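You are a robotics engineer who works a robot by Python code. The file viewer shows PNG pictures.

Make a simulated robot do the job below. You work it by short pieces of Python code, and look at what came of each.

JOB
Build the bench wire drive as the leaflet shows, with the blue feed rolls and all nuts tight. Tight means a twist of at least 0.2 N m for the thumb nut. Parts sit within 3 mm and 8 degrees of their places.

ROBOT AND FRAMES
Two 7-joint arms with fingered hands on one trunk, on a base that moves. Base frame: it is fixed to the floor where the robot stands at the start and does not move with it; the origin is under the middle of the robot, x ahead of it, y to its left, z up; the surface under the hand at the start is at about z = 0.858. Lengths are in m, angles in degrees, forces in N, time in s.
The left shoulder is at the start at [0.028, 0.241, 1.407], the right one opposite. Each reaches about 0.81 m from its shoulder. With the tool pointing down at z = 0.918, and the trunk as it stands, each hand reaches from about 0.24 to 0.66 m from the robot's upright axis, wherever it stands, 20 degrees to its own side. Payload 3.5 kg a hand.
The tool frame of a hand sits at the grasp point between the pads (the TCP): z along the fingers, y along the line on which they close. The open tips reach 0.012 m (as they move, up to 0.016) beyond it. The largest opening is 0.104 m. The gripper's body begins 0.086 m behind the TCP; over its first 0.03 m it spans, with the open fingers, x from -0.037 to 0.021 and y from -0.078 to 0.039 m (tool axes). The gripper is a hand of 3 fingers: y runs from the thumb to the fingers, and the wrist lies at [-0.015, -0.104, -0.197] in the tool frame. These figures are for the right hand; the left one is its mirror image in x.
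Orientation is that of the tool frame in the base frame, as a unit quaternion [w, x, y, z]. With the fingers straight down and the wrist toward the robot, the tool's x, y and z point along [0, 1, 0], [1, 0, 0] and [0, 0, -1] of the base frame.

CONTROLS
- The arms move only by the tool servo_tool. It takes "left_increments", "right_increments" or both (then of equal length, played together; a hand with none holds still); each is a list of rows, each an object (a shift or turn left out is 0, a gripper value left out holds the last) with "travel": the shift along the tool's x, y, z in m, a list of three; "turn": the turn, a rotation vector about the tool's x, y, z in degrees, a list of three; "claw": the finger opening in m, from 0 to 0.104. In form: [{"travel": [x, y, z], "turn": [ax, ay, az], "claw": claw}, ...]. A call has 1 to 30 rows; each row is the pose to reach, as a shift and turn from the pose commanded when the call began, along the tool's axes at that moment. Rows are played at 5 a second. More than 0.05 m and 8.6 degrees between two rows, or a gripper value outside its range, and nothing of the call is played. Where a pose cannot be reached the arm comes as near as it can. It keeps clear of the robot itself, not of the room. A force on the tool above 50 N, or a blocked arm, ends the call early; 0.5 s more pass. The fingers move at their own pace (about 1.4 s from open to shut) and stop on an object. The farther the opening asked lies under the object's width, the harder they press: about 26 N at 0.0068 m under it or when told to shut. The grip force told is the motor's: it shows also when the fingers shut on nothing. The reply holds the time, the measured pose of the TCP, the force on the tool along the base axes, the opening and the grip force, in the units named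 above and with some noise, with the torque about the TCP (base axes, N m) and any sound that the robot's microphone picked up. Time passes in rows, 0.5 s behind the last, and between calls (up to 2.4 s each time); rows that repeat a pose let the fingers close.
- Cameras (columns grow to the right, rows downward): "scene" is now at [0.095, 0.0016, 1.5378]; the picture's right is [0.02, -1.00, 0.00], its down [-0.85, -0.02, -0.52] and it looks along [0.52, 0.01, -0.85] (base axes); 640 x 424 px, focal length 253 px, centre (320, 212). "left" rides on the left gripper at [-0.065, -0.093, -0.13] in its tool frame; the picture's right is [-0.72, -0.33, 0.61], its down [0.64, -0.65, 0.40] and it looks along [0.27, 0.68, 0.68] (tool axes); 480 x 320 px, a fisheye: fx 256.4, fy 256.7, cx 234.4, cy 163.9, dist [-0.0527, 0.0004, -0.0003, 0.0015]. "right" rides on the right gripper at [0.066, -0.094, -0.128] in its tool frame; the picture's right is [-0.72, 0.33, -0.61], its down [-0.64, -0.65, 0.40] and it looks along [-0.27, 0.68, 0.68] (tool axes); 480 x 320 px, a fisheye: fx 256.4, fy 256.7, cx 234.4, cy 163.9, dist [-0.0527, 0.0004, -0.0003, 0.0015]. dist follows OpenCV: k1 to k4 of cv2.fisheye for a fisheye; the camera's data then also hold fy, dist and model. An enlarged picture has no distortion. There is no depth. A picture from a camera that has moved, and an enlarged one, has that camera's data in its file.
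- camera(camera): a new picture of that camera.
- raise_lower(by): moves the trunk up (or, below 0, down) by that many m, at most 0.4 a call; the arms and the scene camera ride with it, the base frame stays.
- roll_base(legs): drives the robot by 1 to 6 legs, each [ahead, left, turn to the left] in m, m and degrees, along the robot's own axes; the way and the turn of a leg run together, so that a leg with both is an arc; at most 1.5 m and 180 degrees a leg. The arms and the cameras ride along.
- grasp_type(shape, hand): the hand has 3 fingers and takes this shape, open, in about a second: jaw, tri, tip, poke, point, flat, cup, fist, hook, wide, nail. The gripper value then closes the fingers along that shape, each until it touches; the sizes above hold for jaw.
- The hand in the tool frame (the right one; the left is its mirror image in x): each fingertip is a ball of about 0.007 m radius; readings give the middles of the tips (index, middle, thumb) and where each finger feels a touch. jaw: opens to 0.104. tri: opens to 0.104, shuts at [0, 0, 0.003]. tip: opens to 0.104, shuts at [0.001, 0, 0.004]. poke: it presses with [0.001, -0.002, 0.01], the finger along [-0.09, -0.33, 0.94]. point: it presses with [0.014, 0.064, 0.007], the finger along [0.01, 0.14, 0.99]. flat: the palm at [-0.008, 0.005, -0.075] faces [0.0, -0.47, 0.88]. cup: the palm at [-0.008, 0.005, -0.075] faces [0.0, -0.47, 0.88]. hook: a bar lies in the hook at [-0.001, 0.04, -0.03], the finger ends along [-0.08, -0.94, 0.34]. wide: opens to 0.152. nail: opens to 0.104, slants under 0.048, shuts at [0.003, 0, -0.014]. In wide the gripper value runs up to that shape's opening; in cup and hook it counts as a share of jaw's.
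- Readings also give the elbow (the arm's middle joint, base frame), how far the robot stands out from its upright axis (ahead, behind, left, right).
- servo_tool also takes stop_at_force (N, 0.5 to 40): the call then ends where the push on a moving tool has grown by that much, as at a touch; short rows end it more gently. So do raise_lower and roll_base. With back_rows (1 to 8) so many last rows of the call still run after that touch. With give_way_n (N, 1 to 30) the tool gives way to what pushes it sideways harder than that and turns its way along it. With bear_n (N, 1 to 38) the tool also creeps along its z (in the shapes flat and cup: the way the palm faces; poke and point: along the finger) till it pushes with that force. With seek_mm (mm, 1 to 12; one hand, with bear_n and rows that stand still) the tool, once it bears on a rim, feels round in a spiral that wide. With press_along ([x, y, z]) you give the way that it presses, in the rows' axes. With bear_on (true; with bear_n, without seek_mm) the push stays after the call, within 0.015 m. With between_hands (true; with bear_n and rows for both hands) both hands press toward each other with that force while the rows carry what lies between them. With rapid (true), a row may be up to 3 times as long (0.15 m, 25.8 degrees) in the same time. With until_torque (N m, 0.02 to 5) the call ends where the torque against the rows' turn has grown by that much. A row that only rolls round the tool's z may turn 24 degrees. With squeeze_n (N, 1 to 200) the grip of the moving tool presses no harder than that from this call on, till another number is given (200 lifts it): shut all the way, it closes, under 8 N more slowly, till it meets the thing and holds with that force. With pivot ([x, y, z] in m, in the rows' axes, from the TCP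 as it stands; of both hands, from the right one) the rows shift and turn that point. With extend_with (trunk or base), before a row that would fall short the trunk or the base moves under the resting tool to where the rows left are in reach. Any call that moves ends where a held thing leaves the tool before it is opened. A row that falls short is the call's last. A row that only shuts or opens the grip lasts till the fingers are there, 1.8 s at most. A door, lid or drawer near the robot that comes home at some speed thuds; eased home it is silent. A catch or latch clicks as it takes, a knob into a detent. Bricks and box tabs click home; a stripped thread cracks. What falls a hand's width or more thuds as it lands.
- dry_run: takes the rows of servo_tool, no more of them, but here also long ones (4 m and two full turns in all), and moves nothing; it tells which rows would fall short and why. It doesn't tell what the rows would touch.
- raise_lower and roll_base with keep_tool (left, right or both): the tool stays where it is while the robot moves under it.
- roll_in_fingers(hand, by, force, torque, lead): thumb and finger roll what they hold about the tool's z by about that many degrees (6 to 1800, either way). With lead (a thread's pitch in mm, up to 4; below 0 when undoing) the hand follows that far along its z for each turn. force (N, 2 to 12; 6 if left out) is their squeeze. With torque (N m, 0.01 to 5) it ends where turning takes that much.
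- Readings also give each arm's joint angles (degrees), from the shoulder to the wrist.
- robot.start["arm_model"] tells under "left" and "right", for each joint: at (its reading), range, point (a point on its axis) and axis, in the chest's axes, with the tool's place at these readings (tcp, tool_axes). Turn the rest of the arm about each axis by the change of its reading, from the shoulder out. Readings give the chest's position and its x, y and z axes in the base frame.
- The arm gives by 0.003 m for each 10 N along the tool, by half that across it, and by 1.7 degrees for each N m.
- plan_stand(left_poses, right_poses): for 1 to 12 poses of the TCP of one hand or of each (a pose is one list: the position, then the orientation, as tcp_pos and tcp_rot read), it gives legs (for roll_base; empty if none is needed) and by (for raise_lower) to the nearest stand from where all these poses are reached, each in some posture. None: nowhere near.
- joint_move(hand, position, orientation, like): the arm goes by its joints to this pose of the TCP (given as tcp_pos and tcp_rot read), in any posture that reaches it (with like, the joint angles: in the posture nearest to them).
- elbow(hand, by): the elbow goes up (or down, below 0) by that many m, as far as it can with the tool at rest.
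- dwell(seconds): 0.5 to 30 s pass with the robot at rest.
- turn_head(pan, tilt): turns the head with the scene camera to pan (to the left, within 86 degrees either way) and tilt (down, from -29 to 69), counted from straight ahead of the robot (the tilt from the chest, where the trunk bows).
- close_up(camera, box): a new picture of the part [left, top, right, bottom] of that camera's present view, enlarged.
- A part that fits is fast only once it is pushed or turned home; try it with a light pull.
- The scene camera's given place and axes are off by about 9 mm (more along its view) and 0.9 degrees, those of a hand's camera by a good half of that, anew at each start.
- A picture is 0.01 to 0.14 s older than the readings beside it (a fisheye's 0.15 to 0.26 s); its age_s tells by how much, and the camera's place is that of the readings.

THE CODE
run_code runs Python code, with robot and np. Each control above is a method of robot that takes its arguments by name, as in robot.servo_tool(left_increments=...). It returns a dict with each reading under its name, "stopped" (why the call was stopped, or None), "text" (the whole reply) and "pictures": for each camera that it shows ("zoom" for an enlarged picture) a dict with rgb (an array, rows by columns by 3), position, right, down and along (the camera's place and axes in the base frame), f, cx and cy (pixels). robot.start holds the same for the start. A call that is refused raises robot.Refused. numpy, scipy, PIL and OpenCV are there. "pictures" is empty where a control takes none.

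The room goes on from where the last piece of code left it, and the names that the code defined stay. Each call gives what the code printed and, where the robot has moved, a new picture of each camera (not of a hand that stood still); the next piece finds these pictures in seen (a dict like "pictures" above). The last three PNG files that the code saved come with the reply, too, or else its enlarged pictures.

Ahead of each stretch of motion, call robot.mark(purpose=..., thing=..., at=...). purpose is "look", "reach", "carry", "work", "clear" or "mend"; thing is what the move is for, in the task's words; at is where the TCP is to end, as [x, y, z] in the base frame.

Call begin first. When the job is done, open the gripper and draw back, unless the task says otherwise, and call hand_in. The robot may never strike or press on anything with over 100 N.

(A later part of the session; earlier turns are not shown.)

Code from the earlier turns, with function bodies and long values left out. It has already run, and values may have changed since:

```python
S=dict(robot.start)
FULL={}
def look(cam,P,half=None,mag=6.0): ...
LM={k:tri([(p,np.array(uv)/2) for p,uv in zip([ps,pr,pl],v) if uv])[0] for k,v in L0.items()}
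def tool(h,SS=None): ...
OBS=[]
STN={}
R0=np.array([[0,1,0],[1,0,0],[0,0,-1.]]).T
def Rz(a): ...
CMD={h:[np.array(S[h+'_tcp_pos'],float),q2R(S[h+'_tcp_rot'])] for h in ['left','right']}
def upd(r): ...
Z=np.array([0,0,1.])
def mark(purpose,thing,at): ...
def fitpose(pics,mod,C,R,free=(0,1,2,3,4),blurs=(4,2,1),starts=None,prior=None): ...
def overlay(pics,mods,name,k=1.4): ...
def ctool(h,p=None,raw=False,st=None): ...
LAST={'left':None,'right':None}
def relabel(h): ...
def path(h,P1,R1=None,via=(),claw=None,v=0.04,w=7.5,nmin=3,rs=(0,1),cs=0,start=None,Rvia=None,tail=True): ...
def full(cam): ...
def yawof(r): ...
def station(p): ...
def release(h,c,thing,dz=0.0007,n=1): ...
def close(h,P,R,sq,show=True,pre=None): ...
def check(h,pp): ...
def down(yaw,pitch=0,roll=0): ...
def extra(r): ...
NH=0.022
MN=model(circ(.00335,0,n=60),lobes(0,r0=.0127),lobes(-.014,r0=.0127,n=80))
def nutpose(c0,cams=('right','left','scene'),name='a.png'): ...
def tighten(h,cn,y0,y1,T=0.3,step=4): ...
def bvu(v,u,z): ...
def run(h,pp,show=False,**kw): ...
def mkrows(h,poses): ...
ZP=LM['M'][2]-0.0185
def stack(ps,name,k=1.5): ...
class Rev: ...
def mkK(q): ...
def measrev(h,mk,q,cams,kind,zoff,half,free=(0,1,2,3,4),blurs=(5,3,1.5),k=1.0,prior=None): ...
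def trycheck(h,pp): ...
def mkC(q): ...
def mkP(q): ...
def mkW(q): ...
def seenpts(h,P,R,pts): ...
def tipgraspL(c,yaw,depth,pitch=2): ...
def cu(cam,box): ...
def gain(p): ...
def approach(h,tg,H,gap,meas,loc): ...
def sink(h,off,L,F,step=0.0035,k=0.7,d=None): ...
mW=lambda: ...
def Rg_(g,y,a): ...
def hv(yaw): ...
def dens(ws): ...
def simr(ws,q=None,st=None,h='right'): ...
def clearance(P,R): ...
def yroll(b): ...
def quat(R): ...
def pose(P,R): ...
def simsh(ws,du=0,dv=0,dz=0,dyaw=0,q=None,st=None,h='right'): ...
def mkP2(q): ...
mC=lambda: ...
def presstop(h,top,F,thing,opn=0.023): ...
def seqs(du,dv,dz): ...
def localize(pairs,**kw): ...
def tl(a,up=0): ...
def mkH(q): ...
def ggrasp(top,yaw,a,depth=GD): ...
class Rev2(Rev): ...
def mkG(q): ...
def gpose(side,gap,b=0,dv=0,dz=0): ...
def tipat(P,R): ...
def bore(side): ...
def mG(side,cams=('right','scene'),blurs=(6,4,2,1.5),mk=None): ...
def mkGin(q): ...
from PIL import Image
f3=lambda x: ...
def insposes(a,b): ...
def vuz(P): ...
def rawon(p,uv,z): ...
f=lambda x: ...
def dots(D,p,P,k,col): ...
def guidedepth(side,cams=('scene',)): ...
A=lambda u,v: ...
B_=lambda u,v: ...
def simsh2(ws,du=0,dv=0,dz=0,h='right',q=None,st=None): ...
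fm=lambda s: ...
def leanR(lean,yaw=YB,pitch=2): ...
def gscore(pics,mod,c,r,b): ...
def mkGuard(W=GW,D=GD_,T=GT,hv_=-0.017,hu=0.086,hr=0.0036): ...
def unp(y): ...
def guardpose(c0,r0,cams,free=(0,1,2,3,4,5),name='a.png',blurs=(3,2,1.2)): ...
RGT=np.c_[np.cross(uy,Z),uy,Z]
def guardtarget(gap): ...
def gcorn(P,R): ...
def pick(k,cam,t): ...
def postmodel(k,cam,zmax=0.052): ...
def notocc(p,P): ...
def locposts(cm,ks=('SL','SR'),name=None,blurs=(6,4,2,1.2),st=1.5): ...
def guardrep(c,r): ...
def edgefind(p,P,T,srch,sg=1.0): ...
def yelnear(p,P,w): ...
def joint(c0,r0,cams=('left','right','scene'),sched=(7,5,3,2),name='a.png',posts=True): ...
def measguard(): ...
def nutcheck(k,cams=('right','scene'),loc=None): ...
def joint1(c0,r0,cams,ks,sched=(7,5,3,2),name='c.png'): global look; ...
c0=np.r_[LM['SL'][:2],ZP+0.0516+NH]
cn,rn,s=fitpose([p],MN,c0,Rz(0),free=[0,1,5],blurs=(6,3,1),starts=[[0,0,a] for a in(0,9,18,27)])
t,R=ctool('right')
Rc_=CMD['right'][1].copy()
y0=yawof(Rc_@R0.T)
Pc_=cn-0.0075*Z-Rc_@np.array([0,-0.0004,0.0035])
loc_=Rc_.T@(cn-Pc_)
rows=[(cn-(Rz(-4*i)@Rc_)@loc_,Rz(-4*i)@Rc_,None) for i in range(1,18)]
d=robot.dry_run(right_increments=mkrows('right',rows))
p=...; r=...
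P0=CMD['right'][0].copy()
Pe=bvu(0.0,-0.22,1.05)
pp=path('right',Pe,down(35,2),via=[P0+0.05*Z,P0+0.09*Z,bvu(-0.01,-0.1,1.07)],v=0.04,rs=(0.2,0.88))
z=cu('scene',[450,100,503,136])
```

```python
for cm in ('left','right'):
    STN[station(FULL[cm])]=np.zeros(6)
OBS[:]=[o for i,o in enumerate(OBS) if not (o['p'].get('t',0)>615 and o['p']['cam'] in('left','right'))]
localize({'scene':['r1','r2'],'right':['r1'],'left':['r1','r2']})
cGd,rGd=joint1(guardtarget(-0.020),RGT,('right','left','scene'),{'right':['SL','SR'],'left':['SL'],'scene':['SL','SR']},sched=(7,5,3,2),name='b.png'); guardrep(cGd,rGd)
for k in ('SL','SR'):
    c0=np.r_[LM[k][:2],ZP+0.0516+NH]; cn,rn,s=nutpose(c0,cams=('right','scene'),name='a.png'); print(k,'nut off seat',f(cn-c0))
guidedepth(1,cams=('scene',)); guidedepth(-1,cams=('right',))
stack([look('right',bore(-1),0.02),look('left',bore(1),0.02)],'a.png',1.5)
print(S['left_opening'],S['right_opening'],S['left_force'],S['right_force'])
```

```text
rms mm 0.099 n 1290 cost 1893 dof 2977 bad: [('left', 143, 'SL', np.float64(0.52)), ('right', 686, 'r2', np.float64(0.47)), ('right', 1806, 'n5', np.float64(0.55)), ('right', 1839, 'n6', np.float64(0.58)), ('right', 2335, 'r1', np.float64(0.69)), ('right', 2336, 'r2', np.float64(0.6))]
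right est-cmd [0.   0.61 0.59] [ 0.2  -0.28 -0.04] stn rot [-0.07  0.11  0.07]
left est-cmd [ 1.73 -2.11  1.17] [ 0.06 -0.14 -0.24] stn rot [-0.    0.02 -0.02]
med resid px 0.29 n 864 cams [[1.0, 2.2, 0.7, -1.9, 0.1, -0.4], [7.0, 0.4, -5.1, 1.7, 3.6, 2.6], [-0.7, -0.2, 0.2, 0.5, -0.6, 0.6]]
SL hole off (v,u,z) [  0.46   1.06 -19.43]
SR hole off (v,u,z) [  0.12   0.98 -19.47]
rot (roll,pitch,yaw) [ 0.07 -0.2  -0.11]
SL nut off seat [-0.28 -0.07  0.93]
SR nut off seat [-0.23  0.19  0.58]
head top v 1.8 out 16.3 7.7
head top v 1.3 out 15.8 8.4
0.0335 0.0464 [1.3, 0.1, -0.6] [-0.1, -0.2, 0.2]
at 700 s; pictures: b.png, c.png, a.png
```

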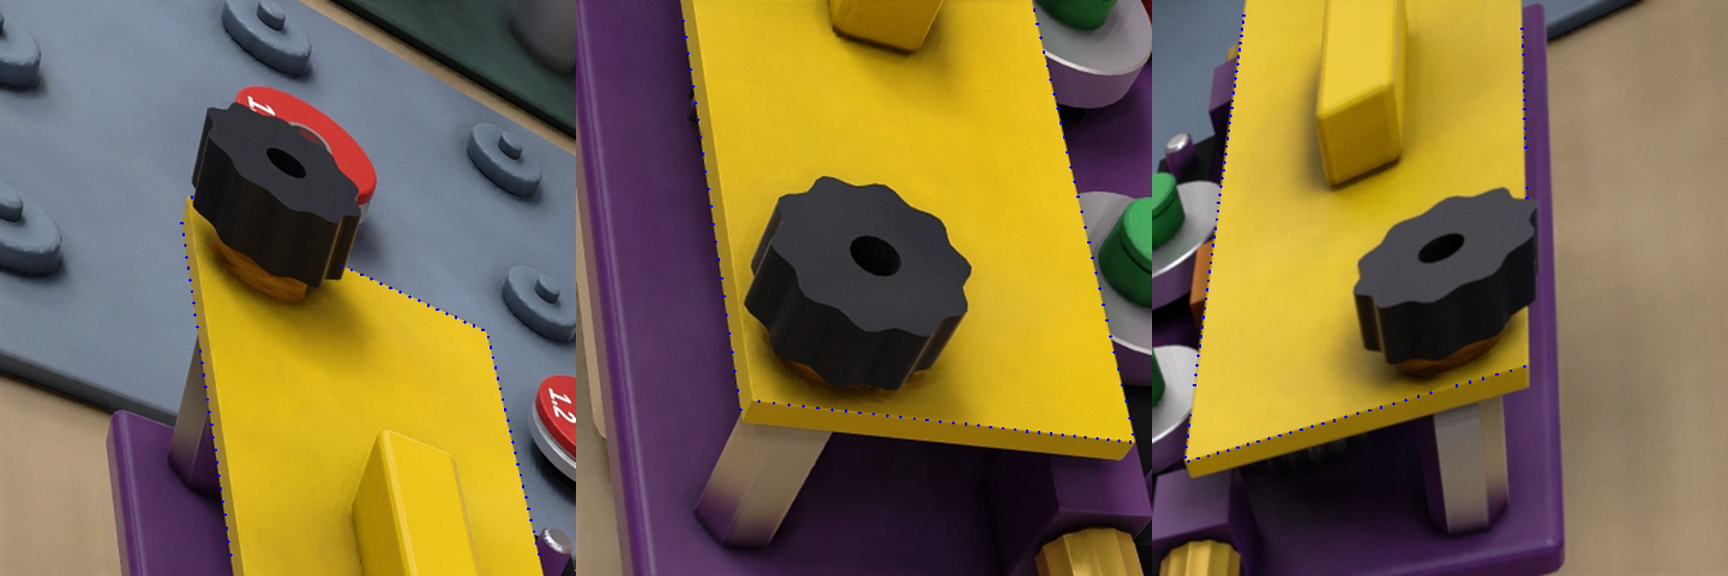

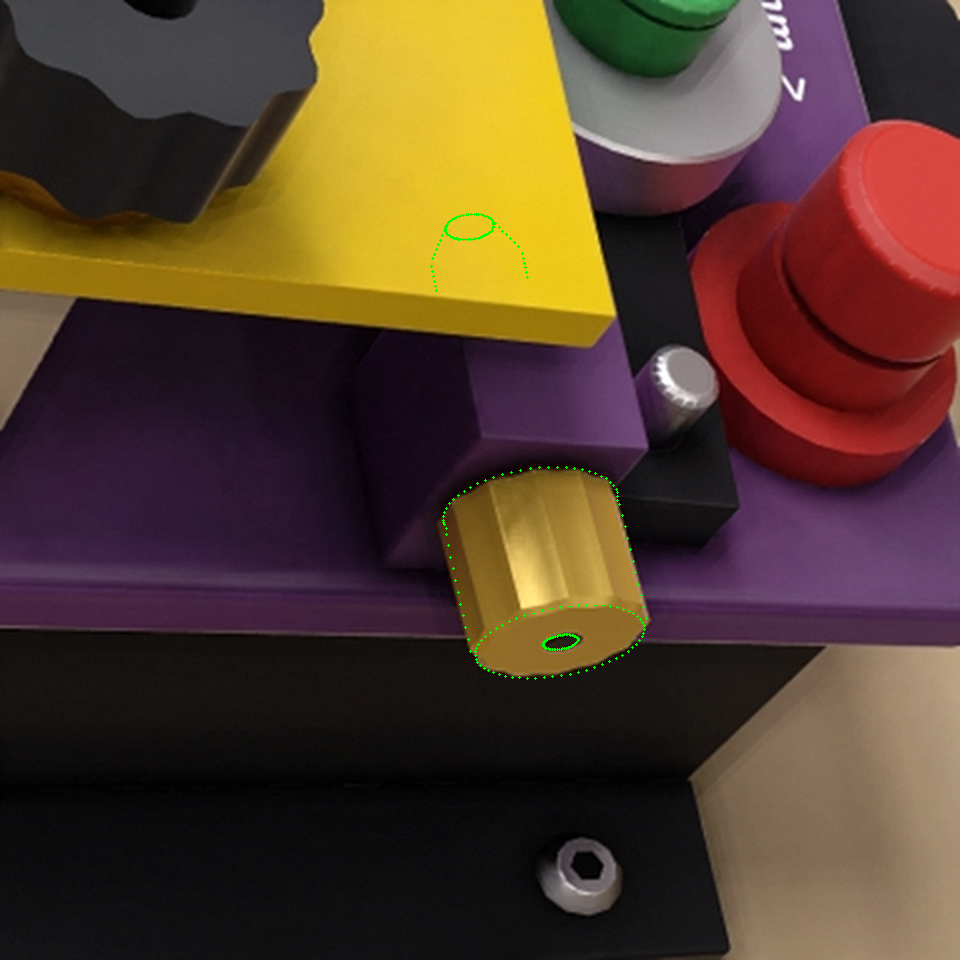

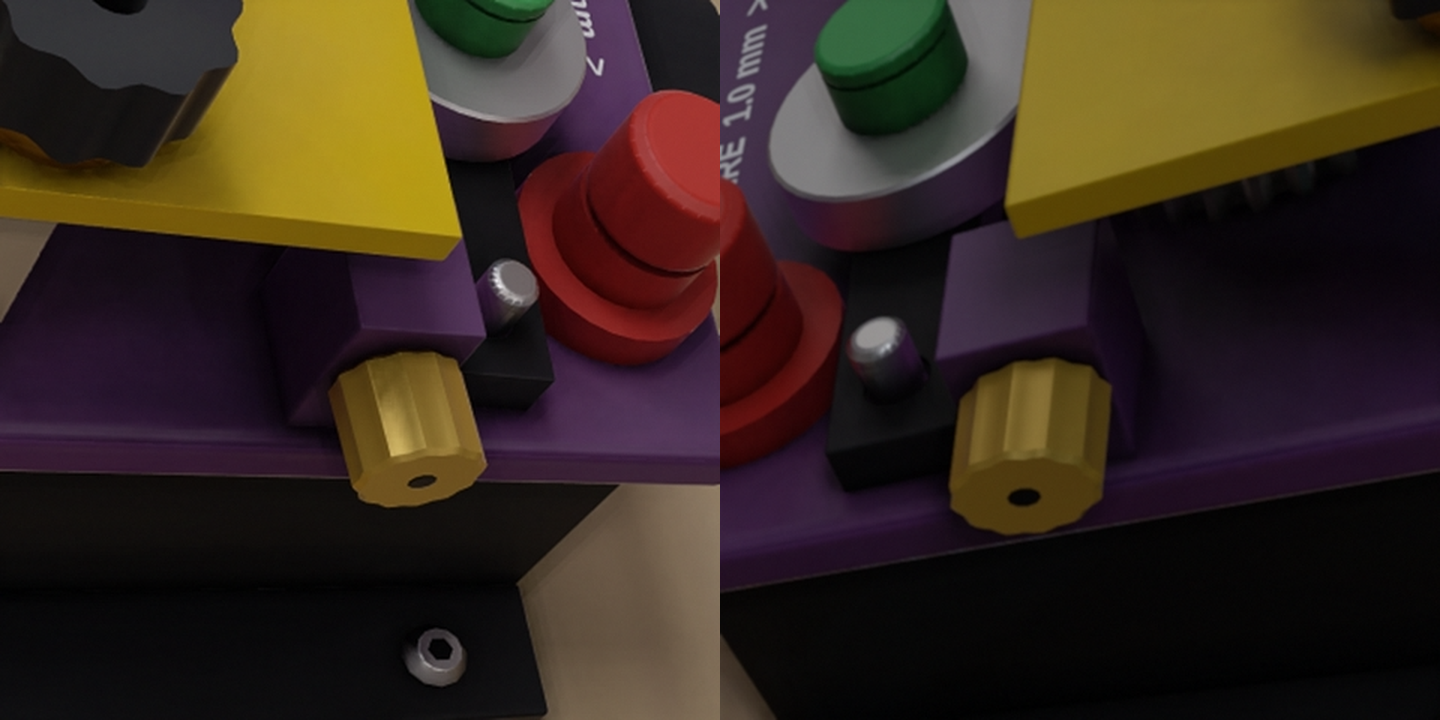

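Request:
hand_in()

```text
Handed in.
```

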